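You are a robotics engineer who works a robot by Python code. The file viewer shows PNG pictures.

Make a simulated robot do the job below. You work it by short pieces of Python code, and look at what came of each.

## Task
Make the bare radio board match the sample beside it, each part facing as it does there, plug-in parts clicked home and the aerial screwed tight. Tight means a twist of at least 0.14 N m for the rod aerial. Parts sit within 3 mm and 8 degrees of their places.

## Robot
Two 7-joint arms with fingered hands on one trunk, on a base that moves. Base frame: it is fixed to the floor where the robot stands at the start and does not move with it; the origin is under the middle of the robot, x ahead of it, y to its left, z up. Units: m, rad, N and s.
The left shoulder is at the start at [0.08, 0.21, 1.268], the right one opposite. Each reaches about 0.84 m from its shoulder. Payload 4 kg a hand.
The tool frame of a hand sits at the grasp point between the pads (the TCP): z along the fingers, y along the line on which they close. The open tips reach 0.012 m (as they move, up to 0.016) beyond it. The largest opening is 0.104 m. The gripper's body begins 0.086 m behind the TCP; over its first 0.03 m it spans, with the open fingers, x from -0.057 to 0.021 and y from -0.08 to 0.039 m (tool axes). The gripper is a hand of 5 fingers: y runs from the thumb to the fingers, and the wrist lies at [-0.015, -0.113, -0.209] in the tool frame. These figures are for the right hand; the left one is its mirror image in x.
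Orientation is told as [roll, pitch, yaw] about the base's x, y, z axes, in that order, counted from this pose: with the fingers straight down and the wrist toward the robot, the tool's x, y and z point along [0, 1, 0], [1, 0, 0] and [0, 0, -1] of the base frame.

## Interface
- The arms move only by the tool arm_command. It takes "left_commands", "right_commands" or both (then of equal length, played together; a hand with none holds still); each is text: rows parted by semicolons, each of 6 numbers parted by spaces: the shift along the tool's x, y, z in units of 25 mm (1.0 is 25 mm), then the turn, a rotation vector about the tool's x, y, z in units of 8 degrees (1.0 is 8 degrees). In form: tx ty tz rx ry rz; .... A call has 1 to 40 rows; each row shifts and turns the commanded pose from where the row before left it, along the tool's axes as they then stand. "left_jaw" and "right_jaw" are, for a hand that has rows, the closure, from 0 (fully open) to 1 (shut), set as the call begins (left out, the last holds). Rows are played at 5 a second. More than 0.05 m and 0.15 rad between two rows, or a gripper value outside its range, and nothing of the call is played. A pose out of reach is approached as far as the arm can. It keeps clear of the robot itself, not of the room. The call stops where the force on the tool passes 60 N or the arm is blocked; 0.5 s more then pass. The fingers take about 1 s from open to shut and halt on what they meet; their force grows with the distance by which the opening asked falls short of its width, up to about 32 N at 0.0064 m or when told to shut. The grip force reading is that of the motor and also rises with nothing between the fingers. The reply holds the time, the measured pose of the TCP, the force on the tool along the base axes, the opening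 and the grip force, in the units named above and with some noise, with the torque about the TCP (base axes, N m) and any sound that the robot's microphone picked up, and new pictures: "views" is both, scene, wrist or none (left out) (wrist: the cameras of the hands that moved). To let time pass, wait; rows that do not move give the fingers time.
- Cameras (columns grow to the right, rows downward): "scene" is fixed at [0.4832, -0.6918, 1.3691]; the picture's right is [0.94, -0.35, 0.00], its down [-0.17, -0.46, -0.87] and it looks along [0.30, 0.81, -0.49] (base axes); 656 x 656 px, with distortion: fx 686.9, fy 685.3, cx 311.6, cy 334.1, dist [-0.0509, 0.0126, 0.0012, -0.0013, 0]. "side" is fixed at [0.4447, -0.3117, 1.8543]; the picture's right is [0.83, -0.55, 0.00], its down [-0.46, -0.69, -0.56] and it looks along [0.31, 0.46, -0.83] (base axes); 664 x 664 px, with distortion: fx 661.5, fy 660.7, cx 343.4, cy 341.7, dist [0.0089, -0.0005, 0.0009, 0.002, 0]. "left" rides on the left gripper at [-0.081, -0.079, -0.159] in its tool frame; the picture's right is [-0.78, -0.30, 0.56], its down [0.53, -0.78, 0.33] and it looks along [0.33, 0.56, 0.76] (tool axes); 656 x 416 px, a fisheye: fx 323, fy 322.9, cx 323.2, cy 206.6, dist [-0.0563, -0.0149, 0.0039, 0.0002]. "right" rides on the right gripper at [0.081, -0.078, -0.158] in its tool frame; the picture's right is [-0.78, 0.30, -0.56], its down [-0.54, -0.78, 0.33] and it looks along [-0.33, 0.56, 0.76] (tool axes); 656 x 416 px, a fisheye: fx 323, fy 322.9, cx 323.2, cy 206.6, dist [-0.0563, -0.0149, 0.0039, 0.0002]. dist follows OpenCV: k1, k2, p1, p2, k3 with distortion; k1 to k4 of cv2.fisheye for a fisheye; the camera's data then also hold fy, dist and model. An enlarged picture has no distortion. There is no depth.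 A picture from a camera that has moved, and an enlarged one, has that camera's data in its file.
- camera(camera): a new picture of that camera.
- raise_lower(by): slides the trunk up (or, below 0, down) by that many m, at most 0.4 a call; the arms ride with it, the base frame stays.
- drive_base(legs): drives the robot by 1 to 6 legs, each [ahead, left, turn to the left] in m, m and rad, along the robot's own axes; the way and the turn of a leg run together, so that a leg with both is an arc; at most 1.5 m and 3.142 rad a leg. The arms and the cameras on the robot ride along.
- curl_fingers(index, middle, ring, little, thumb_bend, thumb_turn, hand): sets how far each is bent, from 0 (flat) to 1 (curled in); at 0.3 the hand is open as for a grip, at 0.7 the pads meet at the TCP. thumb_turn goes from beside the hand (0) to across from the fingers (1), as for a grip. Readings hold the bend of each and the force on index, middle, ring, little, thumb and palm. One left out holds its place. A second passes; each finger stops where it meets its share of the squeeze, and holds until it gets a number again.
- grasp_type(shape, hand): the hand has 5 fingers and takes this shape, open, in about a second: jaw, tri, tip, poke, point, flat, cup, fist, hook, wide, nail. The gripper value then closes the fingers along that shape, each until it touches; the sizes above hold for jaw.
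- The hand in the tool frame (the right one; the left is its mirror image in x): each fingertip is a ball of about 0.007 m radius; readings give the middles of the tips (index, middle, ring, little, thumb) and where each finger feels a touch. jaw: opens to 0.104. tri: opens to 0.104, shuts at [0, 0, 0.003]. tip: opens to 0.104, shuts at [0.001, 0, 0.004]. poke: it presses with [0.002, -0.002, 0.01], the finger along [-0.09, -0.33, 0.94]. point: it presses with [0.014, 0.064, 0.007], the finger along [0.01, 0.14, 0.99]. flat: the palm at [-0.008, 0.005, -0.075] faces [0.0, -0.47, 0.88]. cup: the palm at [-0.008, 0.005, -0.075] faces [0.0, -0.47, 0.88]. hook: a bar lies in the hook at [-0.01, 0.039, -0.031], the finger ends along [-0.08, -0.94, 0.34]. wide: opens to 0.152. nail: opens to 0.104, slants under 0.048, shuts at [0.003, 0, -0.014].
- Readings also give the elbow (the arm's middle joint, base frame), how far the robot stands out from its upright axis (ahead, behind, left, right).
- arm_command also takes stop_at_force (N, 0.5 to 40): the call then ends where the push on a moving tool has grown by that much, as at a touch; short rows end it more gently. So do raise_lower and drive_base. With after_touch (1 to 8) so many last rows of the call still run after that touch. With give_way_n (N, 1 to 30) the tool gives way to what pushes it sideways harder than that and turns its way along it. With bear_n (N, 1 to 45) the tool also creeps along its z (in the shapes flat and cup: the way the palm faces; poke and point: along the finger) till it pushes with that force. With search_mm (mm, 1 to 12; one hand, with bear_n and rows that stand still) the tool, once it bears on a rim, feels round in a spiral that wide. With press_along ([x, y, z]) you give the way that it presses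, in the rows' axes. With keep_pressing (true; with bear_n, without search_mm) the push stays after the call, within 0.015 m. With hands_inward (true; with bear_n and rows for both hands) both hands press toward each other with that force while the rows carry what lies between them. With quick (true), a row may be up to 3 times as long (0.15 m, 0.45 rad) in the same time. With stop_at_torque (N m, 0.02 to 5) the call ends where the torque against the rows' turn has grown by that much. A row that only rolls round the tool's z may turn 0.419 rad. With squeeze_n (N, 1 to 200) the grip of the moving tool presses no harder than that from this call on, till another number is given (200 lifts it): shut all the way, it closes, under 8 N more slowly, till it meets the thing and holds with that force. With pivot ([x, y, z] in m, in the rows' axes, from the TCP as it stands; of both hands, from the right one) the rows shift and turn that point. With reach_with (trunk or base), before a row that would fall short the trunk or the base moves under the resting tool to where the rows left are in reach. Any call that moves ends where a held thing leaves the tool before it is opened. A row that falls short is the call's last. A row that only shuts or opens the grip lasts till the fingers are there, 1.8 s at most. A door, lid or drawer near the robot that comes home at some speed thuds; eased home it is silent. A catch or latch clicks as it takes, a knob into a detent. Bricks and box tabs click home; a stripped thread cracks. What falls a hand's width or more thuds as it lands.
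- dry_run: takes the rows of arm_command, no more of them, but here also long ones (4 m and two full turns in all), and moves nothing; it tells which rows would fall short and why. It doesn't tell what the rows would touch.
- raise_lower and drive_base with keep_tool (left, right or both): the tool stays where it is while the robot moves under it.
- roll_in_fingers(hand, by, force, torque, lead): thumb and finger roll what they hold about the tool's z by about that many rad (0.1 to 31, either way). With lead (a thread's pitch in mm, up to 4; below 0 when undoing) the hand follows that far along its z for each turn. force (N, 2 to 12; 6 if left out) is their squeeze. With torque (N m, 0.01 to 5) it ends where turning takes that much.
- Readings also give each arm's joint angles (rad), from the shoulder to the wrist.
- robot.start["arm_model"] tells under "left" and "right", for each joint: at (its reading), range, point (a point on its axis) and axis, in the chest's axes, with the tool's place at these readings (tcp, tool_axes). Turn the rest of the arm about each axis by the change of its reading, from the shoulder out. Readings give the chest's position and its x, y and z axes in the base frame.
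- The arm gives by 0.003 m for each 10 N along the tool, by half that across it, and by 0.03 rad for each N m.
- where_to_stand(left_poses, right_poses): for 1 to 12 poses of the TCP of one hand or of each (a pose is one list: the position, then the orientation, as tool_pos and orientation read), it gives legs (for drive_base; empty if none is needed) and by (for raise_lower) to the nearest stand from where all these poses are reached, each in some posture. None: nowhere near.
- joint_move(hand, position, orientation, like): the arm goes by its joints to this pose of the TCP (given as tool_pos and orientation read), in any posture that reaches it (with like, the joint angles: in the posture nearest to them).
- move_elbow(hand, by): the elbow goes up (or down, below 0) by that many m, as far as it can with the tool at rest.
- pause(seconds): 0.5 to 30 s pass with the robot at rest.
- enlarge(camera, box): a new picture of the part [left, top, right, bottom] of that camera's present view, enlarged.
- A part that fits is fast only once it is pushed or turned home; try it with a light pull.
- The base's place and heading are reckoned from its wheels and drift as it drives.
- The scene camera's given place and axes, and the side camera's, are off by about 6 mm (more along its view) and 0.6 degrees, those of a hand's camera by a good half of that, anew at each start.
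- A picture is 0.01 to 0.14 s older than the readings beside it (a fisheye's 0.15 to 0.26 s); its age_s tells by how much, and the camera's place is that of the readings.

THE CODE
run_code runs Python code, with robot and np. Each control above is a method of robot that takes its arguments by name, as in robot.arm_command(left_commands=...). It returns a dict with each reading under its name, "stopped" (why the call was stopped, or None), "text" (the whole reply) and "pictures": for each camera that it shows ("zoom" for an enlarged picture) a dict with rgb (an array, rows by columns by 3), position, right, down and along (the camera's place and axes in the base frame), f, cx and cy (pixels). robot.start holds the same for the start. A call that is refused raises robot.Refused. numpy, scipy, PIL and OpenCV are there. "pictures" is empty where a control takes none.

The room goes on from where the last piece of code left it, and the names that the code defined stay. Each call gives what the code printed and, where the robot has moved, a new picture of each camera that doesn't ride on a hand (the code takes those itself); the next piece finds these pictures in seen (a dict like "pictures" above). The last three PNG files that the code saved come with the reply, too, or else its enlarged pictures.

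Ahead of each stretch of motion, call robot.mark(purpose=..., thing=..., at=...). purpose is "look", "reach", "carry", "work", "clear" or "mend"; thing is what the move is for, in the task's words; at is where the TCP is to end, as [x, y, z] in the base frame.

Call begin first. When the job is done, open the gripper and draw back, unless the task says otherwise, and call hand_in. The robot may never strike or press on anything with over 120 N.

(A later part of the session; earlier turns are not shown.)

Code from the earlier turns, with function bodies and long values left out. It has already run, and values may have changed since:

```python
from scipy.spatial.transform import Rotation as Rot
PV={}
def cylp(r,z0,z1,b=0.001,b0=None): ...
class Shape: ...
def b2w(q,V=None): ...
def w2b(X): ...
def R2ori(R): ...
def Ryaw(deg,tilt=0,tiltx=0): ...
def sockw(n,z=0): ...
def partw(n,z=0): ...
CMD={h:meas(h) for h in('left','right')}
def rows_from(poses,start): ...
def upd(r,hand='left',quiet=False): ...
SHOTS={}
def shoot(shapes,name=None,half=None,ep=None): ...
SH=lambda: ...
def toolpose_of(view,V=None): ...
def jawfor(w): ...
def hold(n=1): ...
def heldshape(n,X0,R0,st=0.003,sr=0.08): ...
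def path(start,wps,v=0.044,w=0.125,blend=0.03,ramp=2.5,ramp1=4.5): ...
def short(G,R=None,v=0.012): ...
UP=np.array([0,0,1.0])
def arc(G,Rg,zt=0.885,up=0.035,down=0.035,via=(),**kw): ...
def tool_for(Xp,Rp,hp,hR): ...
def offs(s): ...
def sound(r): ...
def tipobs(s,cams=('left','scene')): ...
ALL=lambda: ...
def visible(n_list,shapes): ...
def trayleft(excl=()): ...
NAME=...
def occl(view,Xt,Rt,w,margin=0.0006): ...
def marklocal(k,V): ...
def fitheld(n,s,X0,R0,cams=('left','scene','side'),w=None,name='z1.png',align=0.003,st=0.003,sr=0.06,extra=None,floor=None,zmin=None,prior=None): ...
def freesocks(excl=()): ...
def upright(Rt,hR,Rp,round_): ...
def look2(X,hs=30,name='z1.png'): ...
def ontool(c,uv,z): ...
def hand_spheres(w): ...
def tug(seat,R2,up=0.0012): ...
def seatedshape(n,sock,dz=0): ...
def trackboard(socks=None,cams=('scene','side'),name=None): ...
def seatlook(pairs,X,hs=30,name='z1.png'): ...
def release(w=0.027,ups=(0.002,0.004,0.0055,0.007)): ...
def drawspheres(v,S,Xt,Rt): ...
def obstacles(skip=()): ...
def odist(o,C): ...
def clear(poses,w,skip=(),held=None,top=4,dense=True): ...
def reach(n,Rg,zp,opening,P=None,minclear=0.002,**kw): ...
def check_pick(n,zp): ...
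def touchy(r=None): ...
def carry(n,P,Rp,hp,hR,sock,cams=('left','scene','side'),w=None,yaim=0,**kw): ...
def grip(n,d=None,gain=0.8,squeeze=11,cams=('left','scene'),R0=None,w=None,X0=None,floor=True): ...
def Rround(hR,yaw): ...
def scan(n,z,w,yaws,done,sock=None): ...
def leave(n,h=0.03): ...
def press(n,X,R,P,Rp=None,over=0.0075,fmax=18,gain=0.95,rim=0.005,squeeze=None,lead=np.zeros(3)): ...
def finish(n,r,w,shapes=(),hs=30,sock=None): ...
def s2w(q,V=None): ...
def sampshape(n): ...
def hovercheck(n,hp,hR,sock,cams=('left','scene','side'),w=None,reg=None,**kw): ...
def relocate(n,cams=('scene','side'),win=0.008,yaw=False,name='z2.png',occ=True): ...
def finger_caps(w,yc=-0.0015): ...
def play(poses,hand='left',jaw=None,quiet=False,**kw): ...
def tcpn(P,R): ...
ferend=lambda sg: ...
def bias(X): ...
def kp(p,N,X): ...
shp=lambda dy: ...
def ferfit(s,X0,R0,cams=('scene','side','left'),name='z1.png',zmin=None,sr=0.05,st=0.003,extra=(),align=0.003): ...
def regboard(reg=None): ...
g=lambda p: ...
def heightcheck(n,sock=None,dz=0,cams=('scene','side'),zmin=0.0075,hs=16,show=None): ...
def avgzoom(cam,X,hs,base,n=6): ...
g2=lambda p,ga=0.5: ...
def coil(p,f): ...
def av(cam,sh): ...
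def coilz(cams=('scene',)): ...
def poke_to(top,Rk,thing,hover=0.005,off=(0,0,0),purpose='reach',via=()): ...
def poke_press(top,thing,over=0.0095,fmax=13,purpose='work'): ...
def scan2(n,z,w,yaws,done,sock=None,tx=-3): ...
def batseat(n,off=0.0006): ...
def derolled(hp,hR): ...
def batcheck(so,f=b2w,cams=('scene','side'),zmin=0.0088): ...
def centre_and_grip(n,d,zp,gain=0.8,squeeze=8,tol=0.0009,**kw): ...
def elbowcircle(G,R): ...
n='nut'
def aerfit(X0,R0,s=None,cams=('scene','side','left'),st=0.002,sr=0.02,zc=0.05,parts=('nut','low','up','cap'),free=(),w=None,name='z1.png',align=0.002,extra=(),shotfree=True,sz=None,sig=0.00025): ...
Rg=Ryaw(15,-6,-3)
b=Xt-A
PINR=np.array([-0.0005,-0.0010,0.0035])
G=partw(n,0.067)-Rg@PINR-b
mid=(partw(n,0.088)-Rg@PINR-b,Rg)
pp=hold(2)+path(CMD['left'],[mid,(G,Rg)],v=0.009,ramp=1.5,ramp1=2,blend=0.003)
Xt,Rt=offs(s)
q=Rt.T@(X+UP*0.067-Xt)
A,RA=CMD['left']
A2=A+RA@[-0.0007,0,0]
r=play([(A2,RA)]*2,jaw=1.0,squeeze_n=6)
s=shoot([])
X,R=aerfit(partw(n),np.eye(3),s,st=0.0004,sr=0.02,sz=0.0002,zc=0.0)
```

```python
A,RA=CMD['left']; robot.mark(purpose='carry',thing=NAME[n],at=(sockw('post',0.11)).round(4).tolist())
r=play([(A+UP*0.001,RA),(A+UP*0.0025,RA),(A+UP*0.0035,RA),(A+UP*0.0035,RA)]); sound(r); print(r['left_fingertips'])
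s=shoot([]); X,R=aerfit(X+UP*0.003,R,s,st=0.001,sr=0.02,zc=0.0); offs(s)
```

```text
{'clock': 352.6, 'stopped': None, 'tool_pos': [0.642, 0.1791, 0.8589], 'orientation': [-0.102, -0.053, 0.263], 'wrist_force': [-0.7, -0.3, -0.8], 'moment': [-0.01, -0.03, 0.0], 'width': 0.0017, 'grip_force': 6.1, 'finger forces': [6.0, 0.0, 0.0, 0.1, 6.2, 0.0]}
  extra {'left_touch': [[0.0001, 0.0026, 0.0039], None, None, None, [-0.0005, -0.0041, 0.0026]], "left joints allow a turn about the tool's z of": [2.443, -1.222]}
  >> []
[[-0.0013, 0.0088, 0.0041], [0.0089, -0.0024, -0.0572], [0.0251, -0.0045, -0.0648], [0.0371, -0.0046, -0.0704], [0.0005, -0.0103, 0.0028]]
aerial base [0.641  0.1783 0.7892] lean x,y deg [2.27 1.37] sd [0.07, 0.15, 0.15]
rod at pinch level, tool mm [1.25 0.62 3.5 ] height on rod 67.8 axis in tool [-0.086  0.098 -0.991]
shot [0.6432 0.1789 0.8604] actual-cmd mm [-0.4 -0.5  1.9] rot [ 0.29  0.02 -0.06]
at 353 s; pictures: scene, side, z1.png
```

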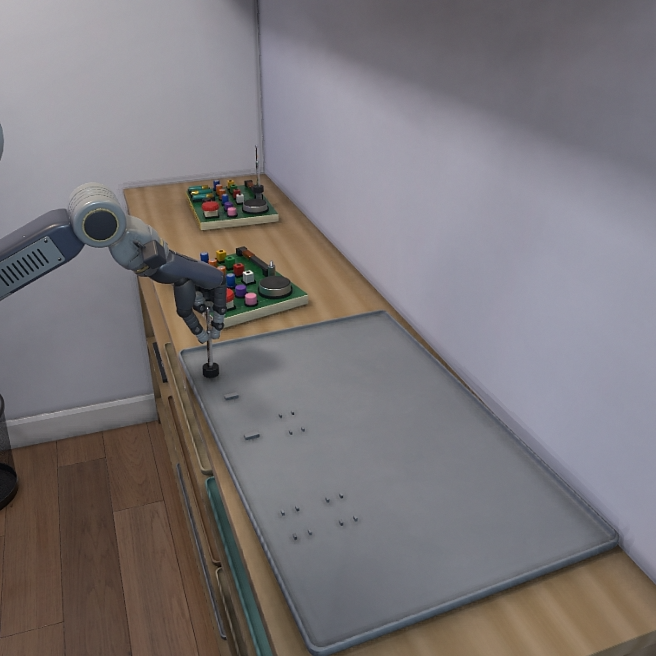

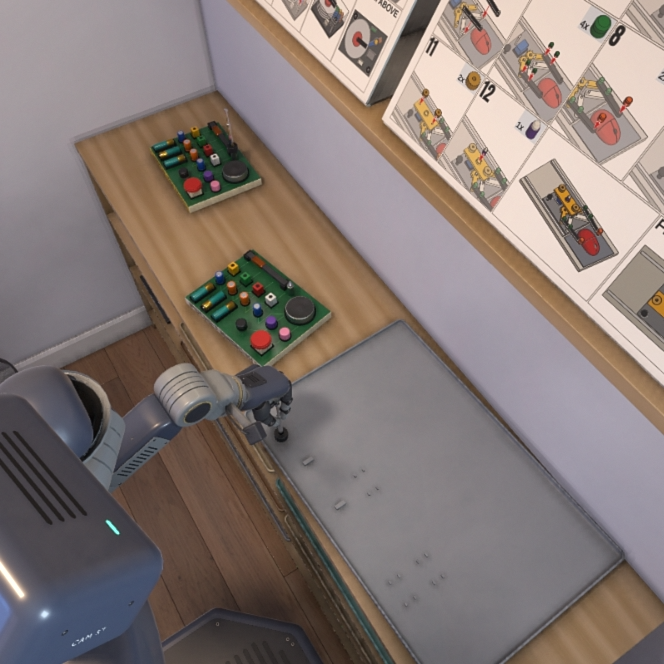

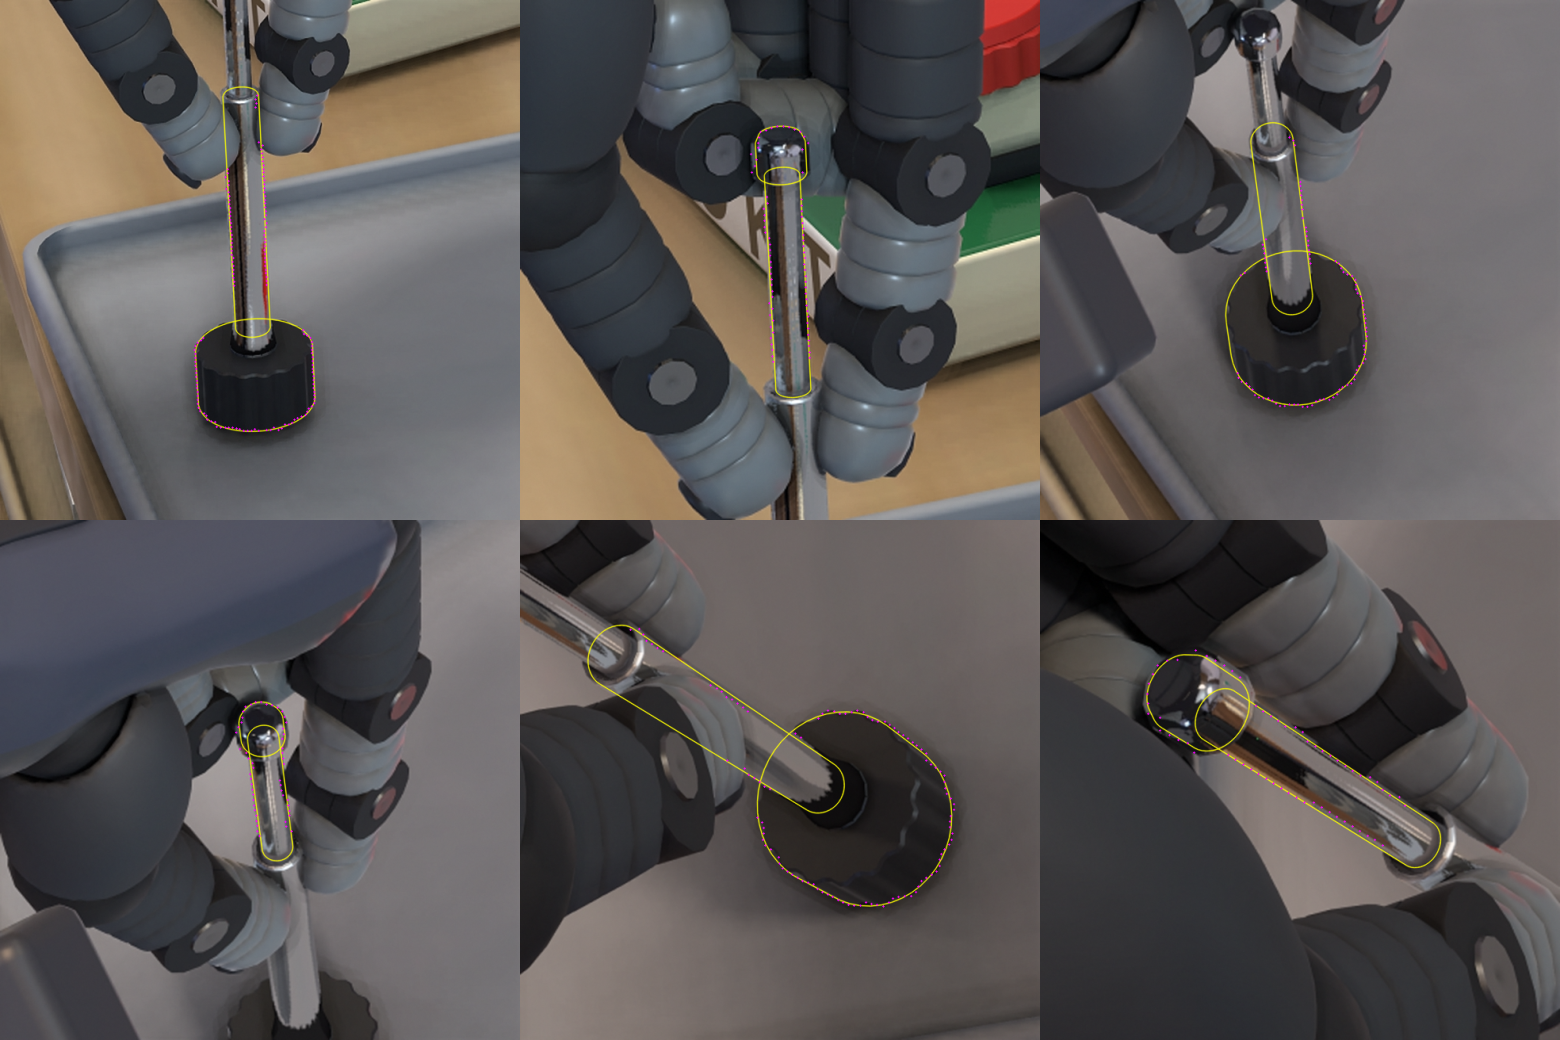

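```python
trackboard()
Xt,Rt=toolpose_of(SHOTS[s]['view']); hp=Rt.T@(X-Xt); hR=Rt.T@R
Rp=Rround(hR,42); G,Rg=tool_for(sockw('post',0.043),Rp,hp,hR); print(G,np.degrees(R2ori(Rg)))
A,RA=CMD['left']
pp=path(CMD['left'],[(A+UP*0.04,RA),(np.array([0.665,0.21,0.935]),None),(np.r_[G[:2]-[0.018,0.028],0.937],Rg),(G+UP*0.016,Rg),(G,Rg)],v=0.032,ramp=3.5,ramp1=5,blend=0.025)
held=np.array([np.r_[hp+hR@[0,0,0.012],0.017]])
print(len(pp),clear(pp[1:-4],0.007,skip=[n],held=held))
r=robot.dry_run(left_commands=rows_from(pp,CMD['left'])); assert r['text'].startswith('every row'),r['text']
robot.mark(purpose='carry',thing=NAME[n],at=G.round(4).tolist())
r=play(pp+pp[-1:]); sound(r); print(r['left_fingertips'],r['left_elbow'])
pinS=Shape('pin',lambda V:b2w(cylp(0.0029,0.028,0.039,0.001,0.0001)+[V['s_post.x'],V['s_post.y'],0],V),[])
postS=Shape('post',lambda V:b2w(cylp(0.007,0,0.028,0.0005,0.0001)+[V['s_post.x'],V['s_post.y'],0],V),[])
s=regboard(); Xt,Rt=offs(s)
X,R=aerfit(Xt+Rt@hp,Rt@hR,s,st=0.002,sr=0.03,zc=0.03,extra=[pinS,postS],align=0.004); print('from post',((w2b(X)-w2b(sockw('post')))*1e3).round(2))
```

```text
board moved mm/deg [ 0.1  -0.01] -0.02
[0.8187 0.434  0.9164] [-4.9687 -5.6024 42.    ]
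17 pin 24.2, post 32.2, dial 36.6, spk 39.2
{'clock': 357.2, 'stopped': None, 'tool_pos': [0.8181, 0.4335, 0.9186], 'orientation': [-0.084, -0.099, 0.732], 'wrist_force': [-0.1, 0.6, -0.4], 'moment': [0.0, 0.03, 0.01], 'width': 0.0004, 'grip_force': 5.8, 'finger forces': [5.9, 0.1, 0.0, 0.1, 5.9, 0.0]}
  extra {'left_touch': [[-0.0011, 0.0034, 0.0044], None, None, None, [0.0002, -0.0037, 0.0042]], "left joints allow a turn about the tool's z of": [1.92, -2.094]}
  >> []
[[-0.0013, 0.0088, 0.0041], [0.0089, -0.0024, -0.0572], [0.0259, -0.0038, -0.0646], [0.0371, -0.0046, -0.0704], [-0.002, -0.0109, 0.0037]] [0.5893, 0.1144, 0.9892]
shot [0.8188 0.4333 0.9187] actual-cmd mm [ 0.1 -0.7  2.3] rot [ 0.34  0.16 -0.19]
aerial base [0.82   0.4348 0.8481] lean x,y deg [-1.26 -0.88] sd [0.09, 0.19, 0.15]
rod at pinch level, tool mm [ 0.35 -0.21  3.5 ] height on rod 66.8 axis in tool [-0.079  0.075 -0.994]
from post [ 1.02 -0.72 46.  ]
at 357 s; pictures: scene, side, z2.png, z1.png
```

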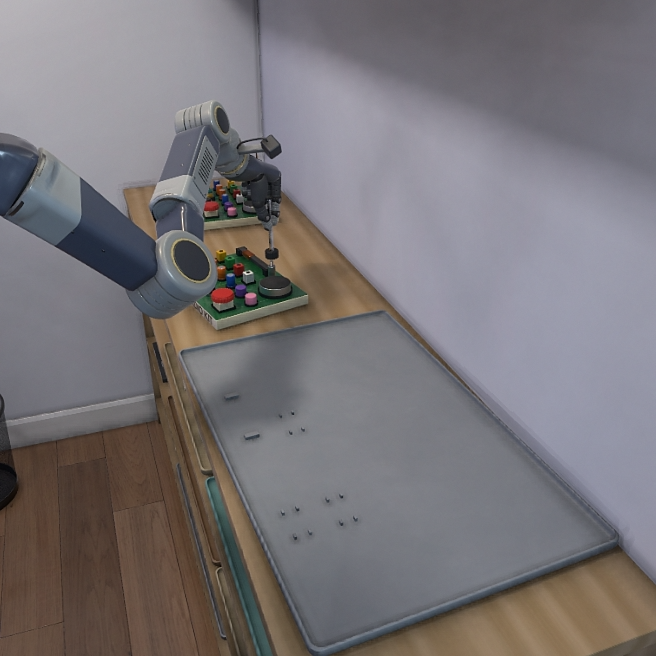

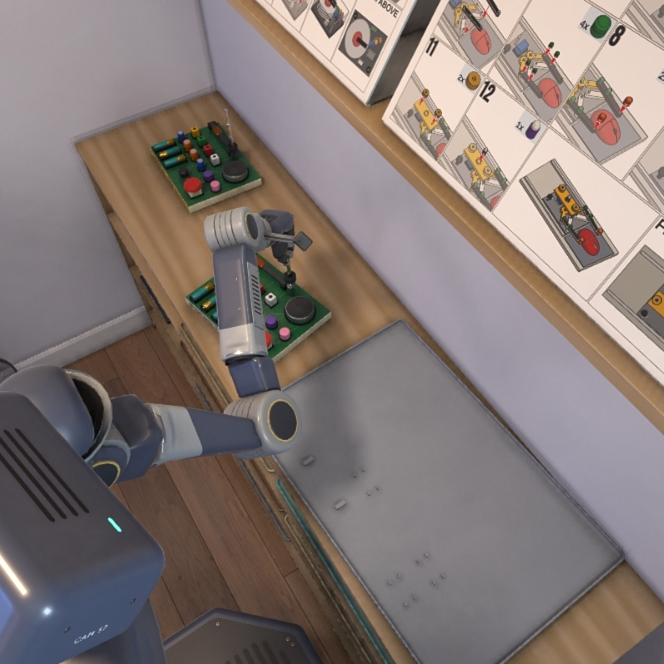

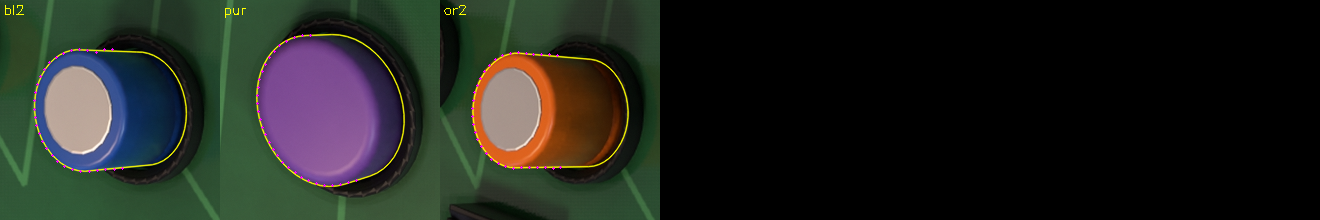

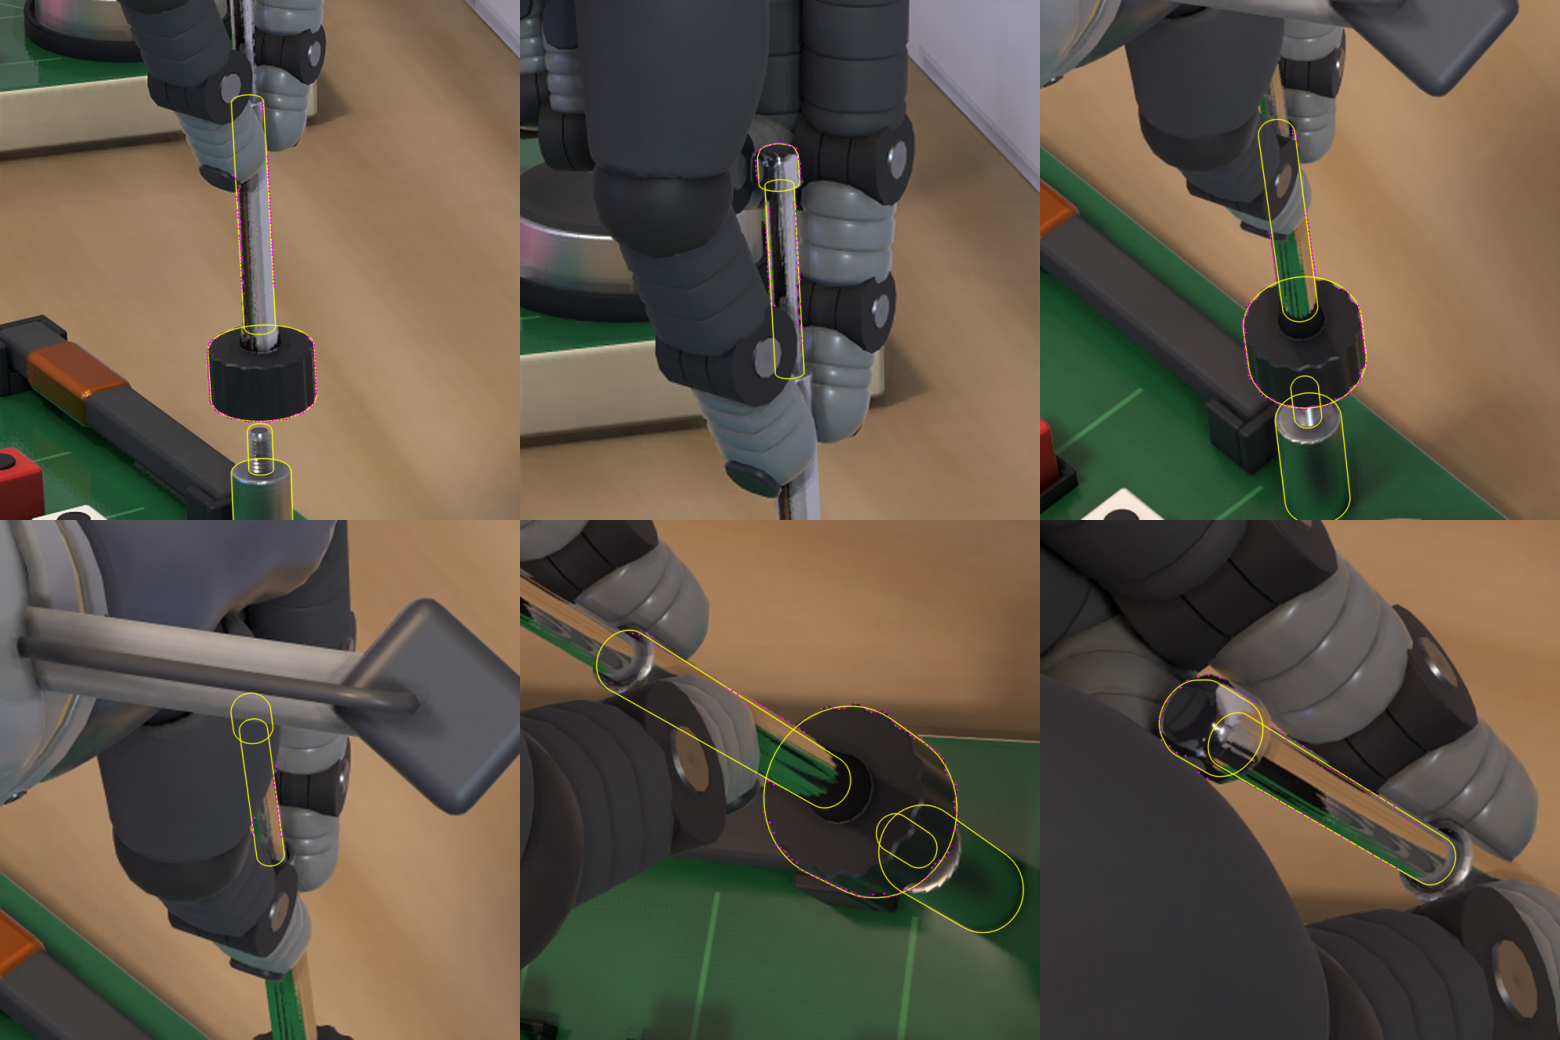

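```python
def aerstep(X,R,z,gain=0.85,rg=0.9):
    A,RA=CMD['left']; Q=Rot.from_rotvec(np.cross(R[:,2],UP)*rg).as_matrix(); d=sockw('post',z)-X
    return X+Q@(A-X)+np.r_[gain*d[:2],d[2]],Q@RA
def aerlook(align=0.003,guess=None,**kw):
    global X,R,hp,hR,s,Xt,Rt
    s=regboard(); Xt,Rt=offs(s); X0,R0=guess or (Xt+Rt@hp,Rt@hR)
    X,R=aerfit(X0,R0,s,st=0.002,sr=0.03,zc=0.03,extra=[pinS,postS],align=align,**kw); Xt,Rt=toolpose_of(SHOTS[s]['view']); hp=Rt.T@(X-Xt); hR=Rt.T@R
    print('from post',((w2b(X)-w2b(sockw('post')))*1e3).round(2))
Xt,Rt=toolpose_of(SHOTS[s]['view']); hp=Rt.T@(X-Xt); hR=Rt.T@R
A2,R2=aerstep(X,R,0.0408)
r=play(short(A2,R2,v=0.003)+[(A2,R2)]); sound(r); aerlook()
```

```text
{'clock': 358.4, 'stopped': None, 'tool_pos': [0.8189, 0.4356, 0.9121], 'orientation': [-0.081, -0.081, 0.731], 'wrist_force': [-0.2, 0.5, -0.3], 'moment': [-0.02, 0.0, 0.01], 'width': 0.0004, 'grip_force': 6.1, 'finger forces': [6.0, 0.0, 0.1, 0.0, 6.0, 0.0]}
  extra {'left_touch': [[-0.0017, 0.0036, 0.004], None, None, None, [0.0, -0.0038, 0.0047]], "left joints allow a turn about the tool's z of": [1.92, -1.92]}
  >> []
shot [0.8181 0.4346 0.9141] actual-cmd mm [-1.  -0.7  2.9] rot [ 0.49 -0.17 -0.25]
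aerial base [0.8186 0.4354 0.8426] lean x,y deg [-0.4  -0.29] sd [0.07, 0.16, 0.14]
rod at pinch level, tool mm [ 0.35 -0.03  3.5 ] height on rod 67.3 axis in tool [-0.078  0.074 -0.994]
from post [-0.22  0.13 40.46]
at 358 s; pictures: scene, side, z2.png, z1.png
```

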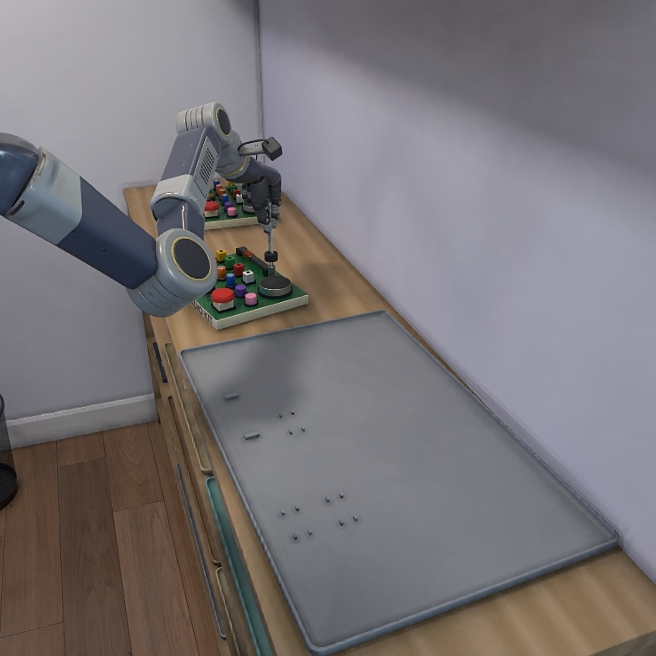

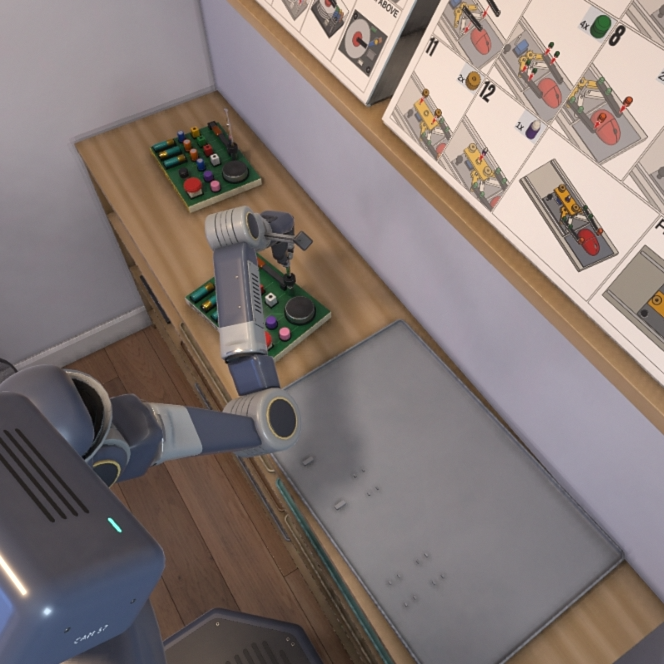

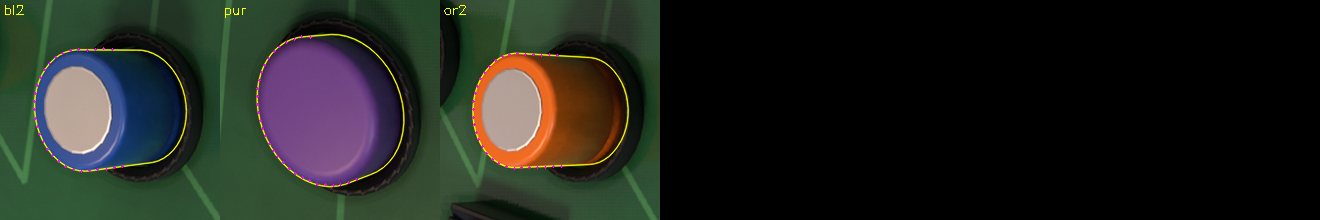

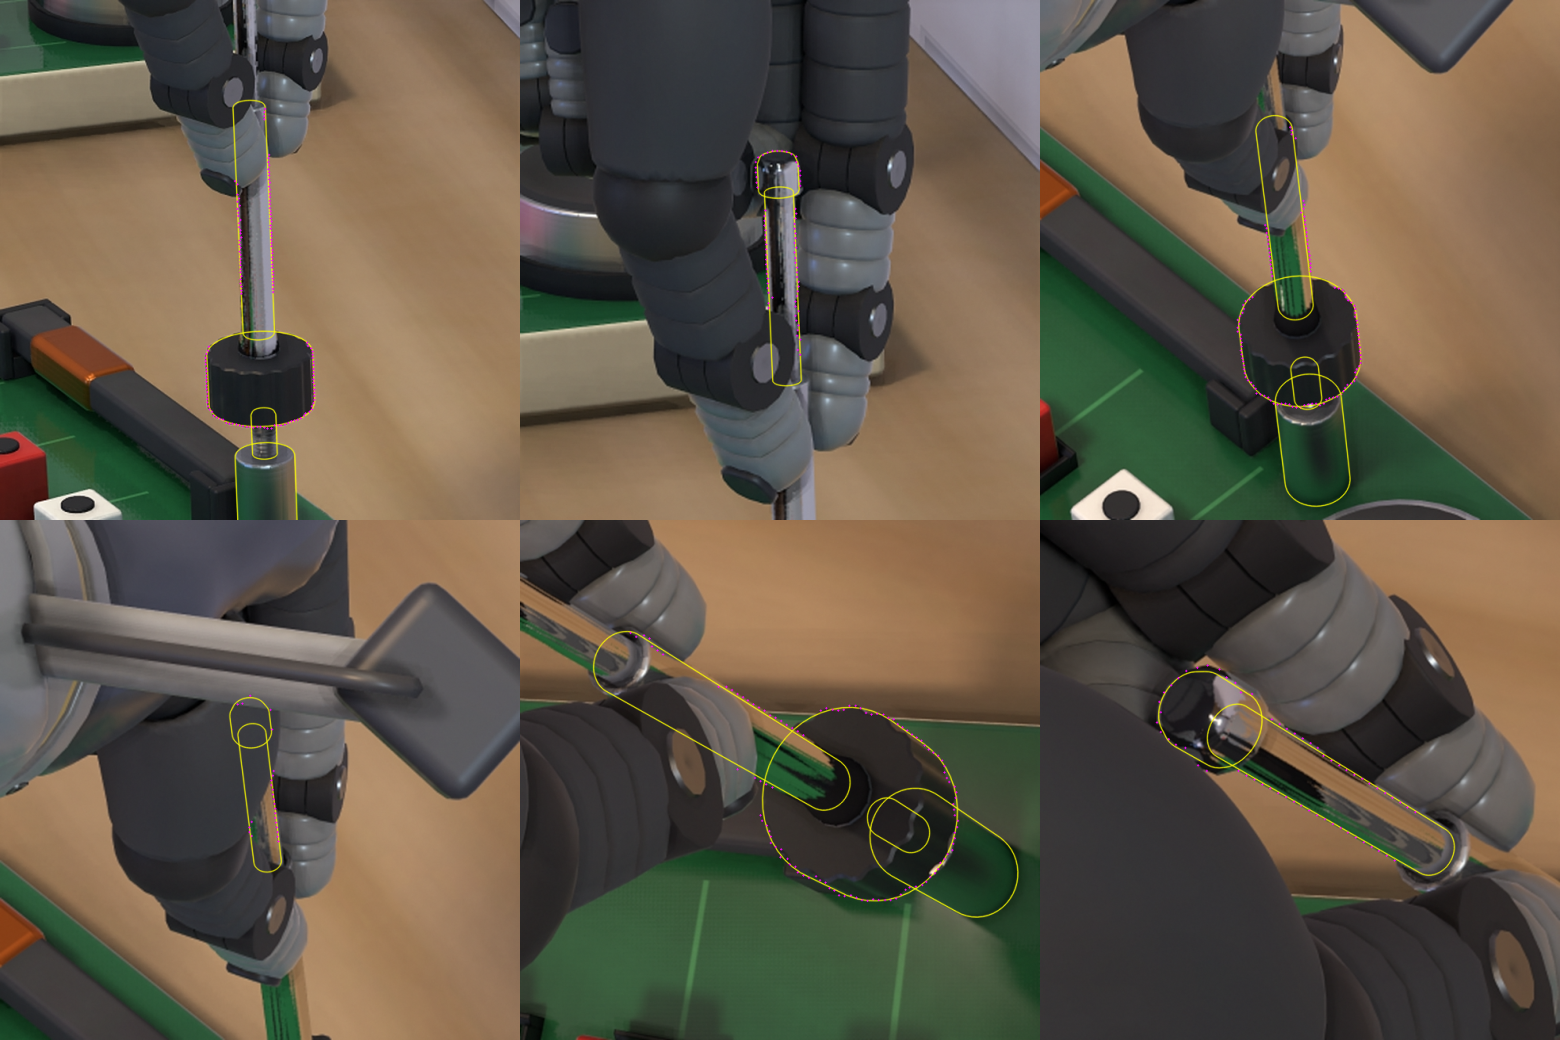

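```python
A2,R2=aerstep(X,R,0.0404,gain=0.7,rg=0.7)
r=play([(A2-UP*x,R2) for x in np.arange(0.001,0.0125,0.001)],stop_at_force=2.2); sound(r); print(r['left_fingertips'])
dz=min(0.011,max(0,Xt[2]-r['left_tool_pos'][2]-0.001)); aerlook(guess=(sockw('post',0.0404-dz),np.eye(3)),align=0.004)
```

```text
{'clock': 360.8, 'stopped': "stopped in row 9 (left hand): the force on the tool changed by as much as was asked; the commanded pose now lies on the row's line, as far along as the tool got", 'tool_pos': [0.8177, 0.4365, 0.9054], 'orientation': [-0.085, -0.072, 0.729], 'wrist_force': [1.2, 1.1, -0.5], 'moment': [0.02, 0.02, -0.01], 'width': 0.0004, 'grip_force': 6.1, 'finger forces': [6.6, 0.0, 0.0, 0.1, 5.2, 0.1]}
  extra {'left_touch': [[-0.0003, 0.0048, 0.0046], None, None, None, [0.0, -0.0041, 0.0037]], "left joints allow a turn about the tool's z of": [1.92, -1.92], 'stopped in row 9 (left hand)': "the force on the tool changed by as much as was asked; the commanded pose now lies on the row's line, as far along as the tool got"}
  >> ["stopped in row 9 (left hand): the force on the tool changed by as much as was asked; the commanded pose now lies on the row's line, as far along as the tool got"]
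[[-0.0013, 0.0088, 0.0041], [0.0089, -0.0024, -0.0572], [0.0259, -0.0038, -0.0646], [0.0371, -0.0046, -0.0704], [-0.0011, -0.0092, 0.0027]]
shot [0.8183 0.435  0.9047] actual-cmd mm [-1.3 -0.6 -0.7] rot [ 0.15 -0.21 -0.24]
aerial base [0.8188 0.4354 0.8346] lean x,y deg [-0.15 -0.17] sd [0.07, 0.16, 0.14]
rod at pinch level, tool mm [0.16 0.13 3.5 ] height on rod 66.4 axis in tool [-0.083  0.068 -0.994]
from post [ 0.02  0.06 32.41]
at 361 s; pictures: scene, side, z2.png, z1.png
```

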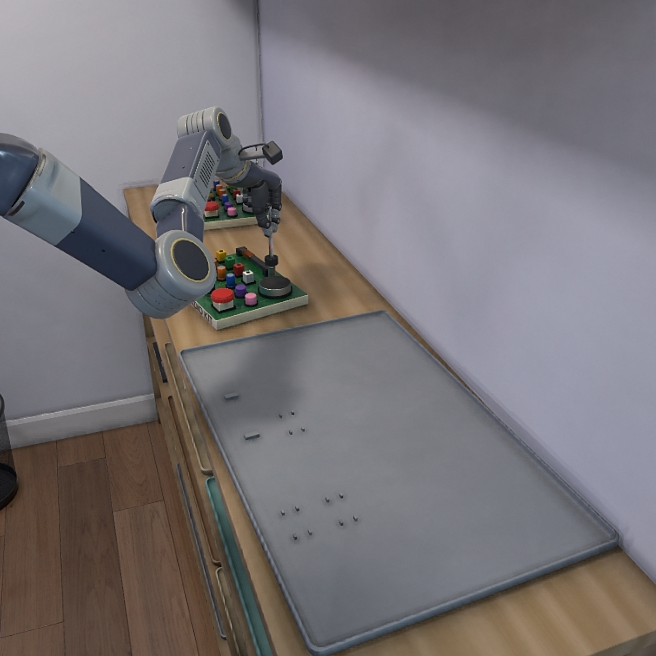

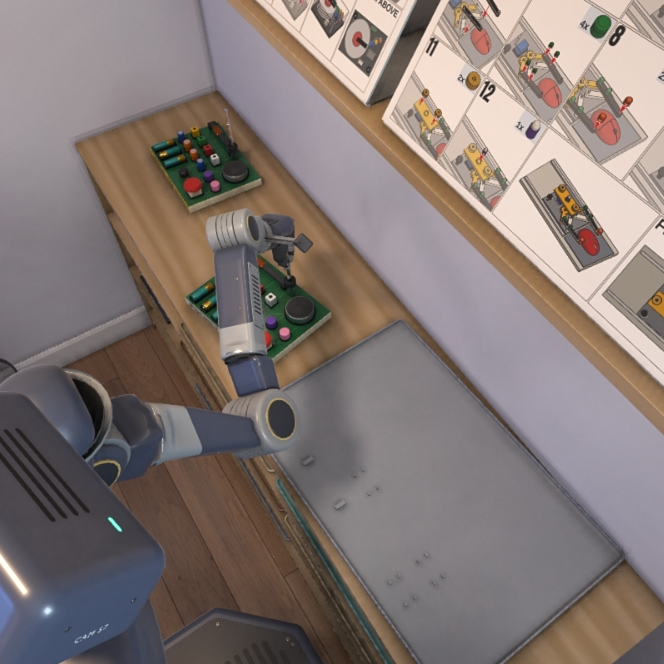

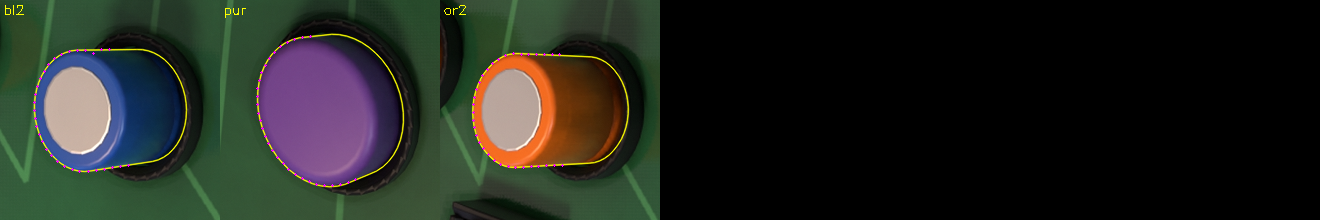

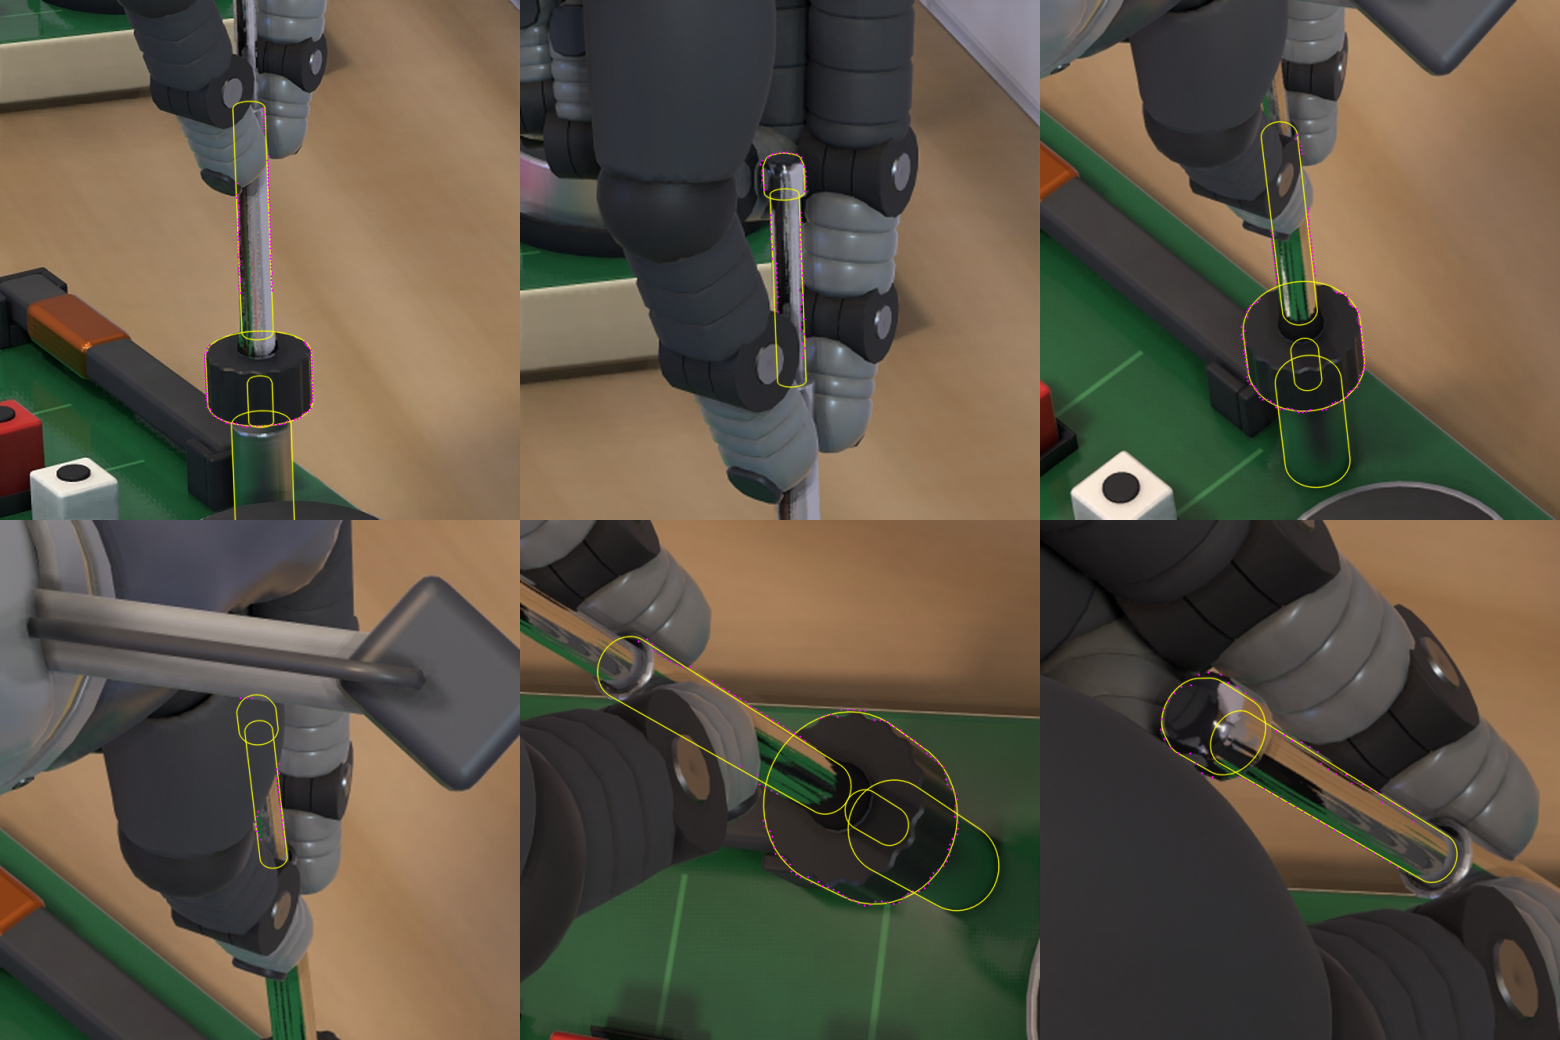

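```python
robot.mark(purpose='work',thing=NAME[n],at=(CMD['left'][0]-UP*0.004).round(4).tolist())
z0=(w2b(X)[2]); r=robot.roll_in_fingers(hand='left',by=6.28,force=6,lead=1.2); upd(r); print(r['text'][:600]); print(r.get('heard'),r['left_fingertips'])
CMD['left']=(CMD['left'][0]+CMD['left'][1]@[0,0,0.0012],CMD['left'][1])
aerlook(guess=(sockw('post',z0-0.001),np.eye(3)),align=0.003)
```

```text
{'clock': 383.2, 'stopped': None, 'tool_pos': [0.8178, 0.4362, 0.9051], 'orientation': [-0.085, -0.072, 0.73], 'wrist_force': [0.0, -1.2, 0.6], 'moment': [0.03, 0.01, 0.0], 'width': 0.0098, 'grip_force': 0.1, 'finger forces': [0.1, 0.0, 0.0, 0.1, 0.0, 0.0]}
  extra {'fingers rolled': 6.353, 'strokes': 11}
clock: 383.2
left_tool_pos: [0.8178, 0.4362, 0.9051]
left_orientation: [-0.085, -0.072, 0.73]
left_wrist_force: [0.0, -1.2, 0.6]
left_moment: [0.03, 0.01, 0.0]
left_width: 0.0098
left_grip_force: 0.1
left_shape: tip
left_bend: [0.64, 0.95, 0.97, 0.99, 0.65, 1.0]
left_finger forces: [0.1, 0.0, 0.0, 0.1, 0.0, 0.0]
left_fingertips: [[-0.0001, 0.0131, 0.0052], [0.0082, -0.0016, -0.0513], [0.0248, -0.0054, -0.0582], [0.0361, -0.0066, -0.0653], [-0.0021, -0.0142, 0.0028]]
left_joint angles: [0.117, 0.873, 0.93, 1.389, -0.384, -1.262, -0.346]
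left_elbow: [0.5869, 0.118, 0.9896]
right_tool_pos: [0.474
None [[-0.0001, 0.0131, 0.0052], [0.0082, -0.0016, -0.0513], [0.0248, -0.0054, -0.0582], [0.0361, -0.0066, -0.0653], [-0.0021, -0.0142, 0.0028]]
shot [0.818  0.4348 0.9044] actual-cmd mm [-1.8 -0.7  0.2] rot [ 0.15 -0.16 -0.2 ]
aerial base [0.8188 0.4353 0.8346] lean x,y deg [-0.01 -0.19] sd [0.07, 0.16, 0.14]
rod at pinch level, tool mm [-0.1   0.47  3.5 ] height on rod 65.9 axis in tool [-0.084  0.068 -0.994]
from post [ 0.01 -0.02 32.45]
at 383 s; pictures: scene, side, z2.png, z1.png
```

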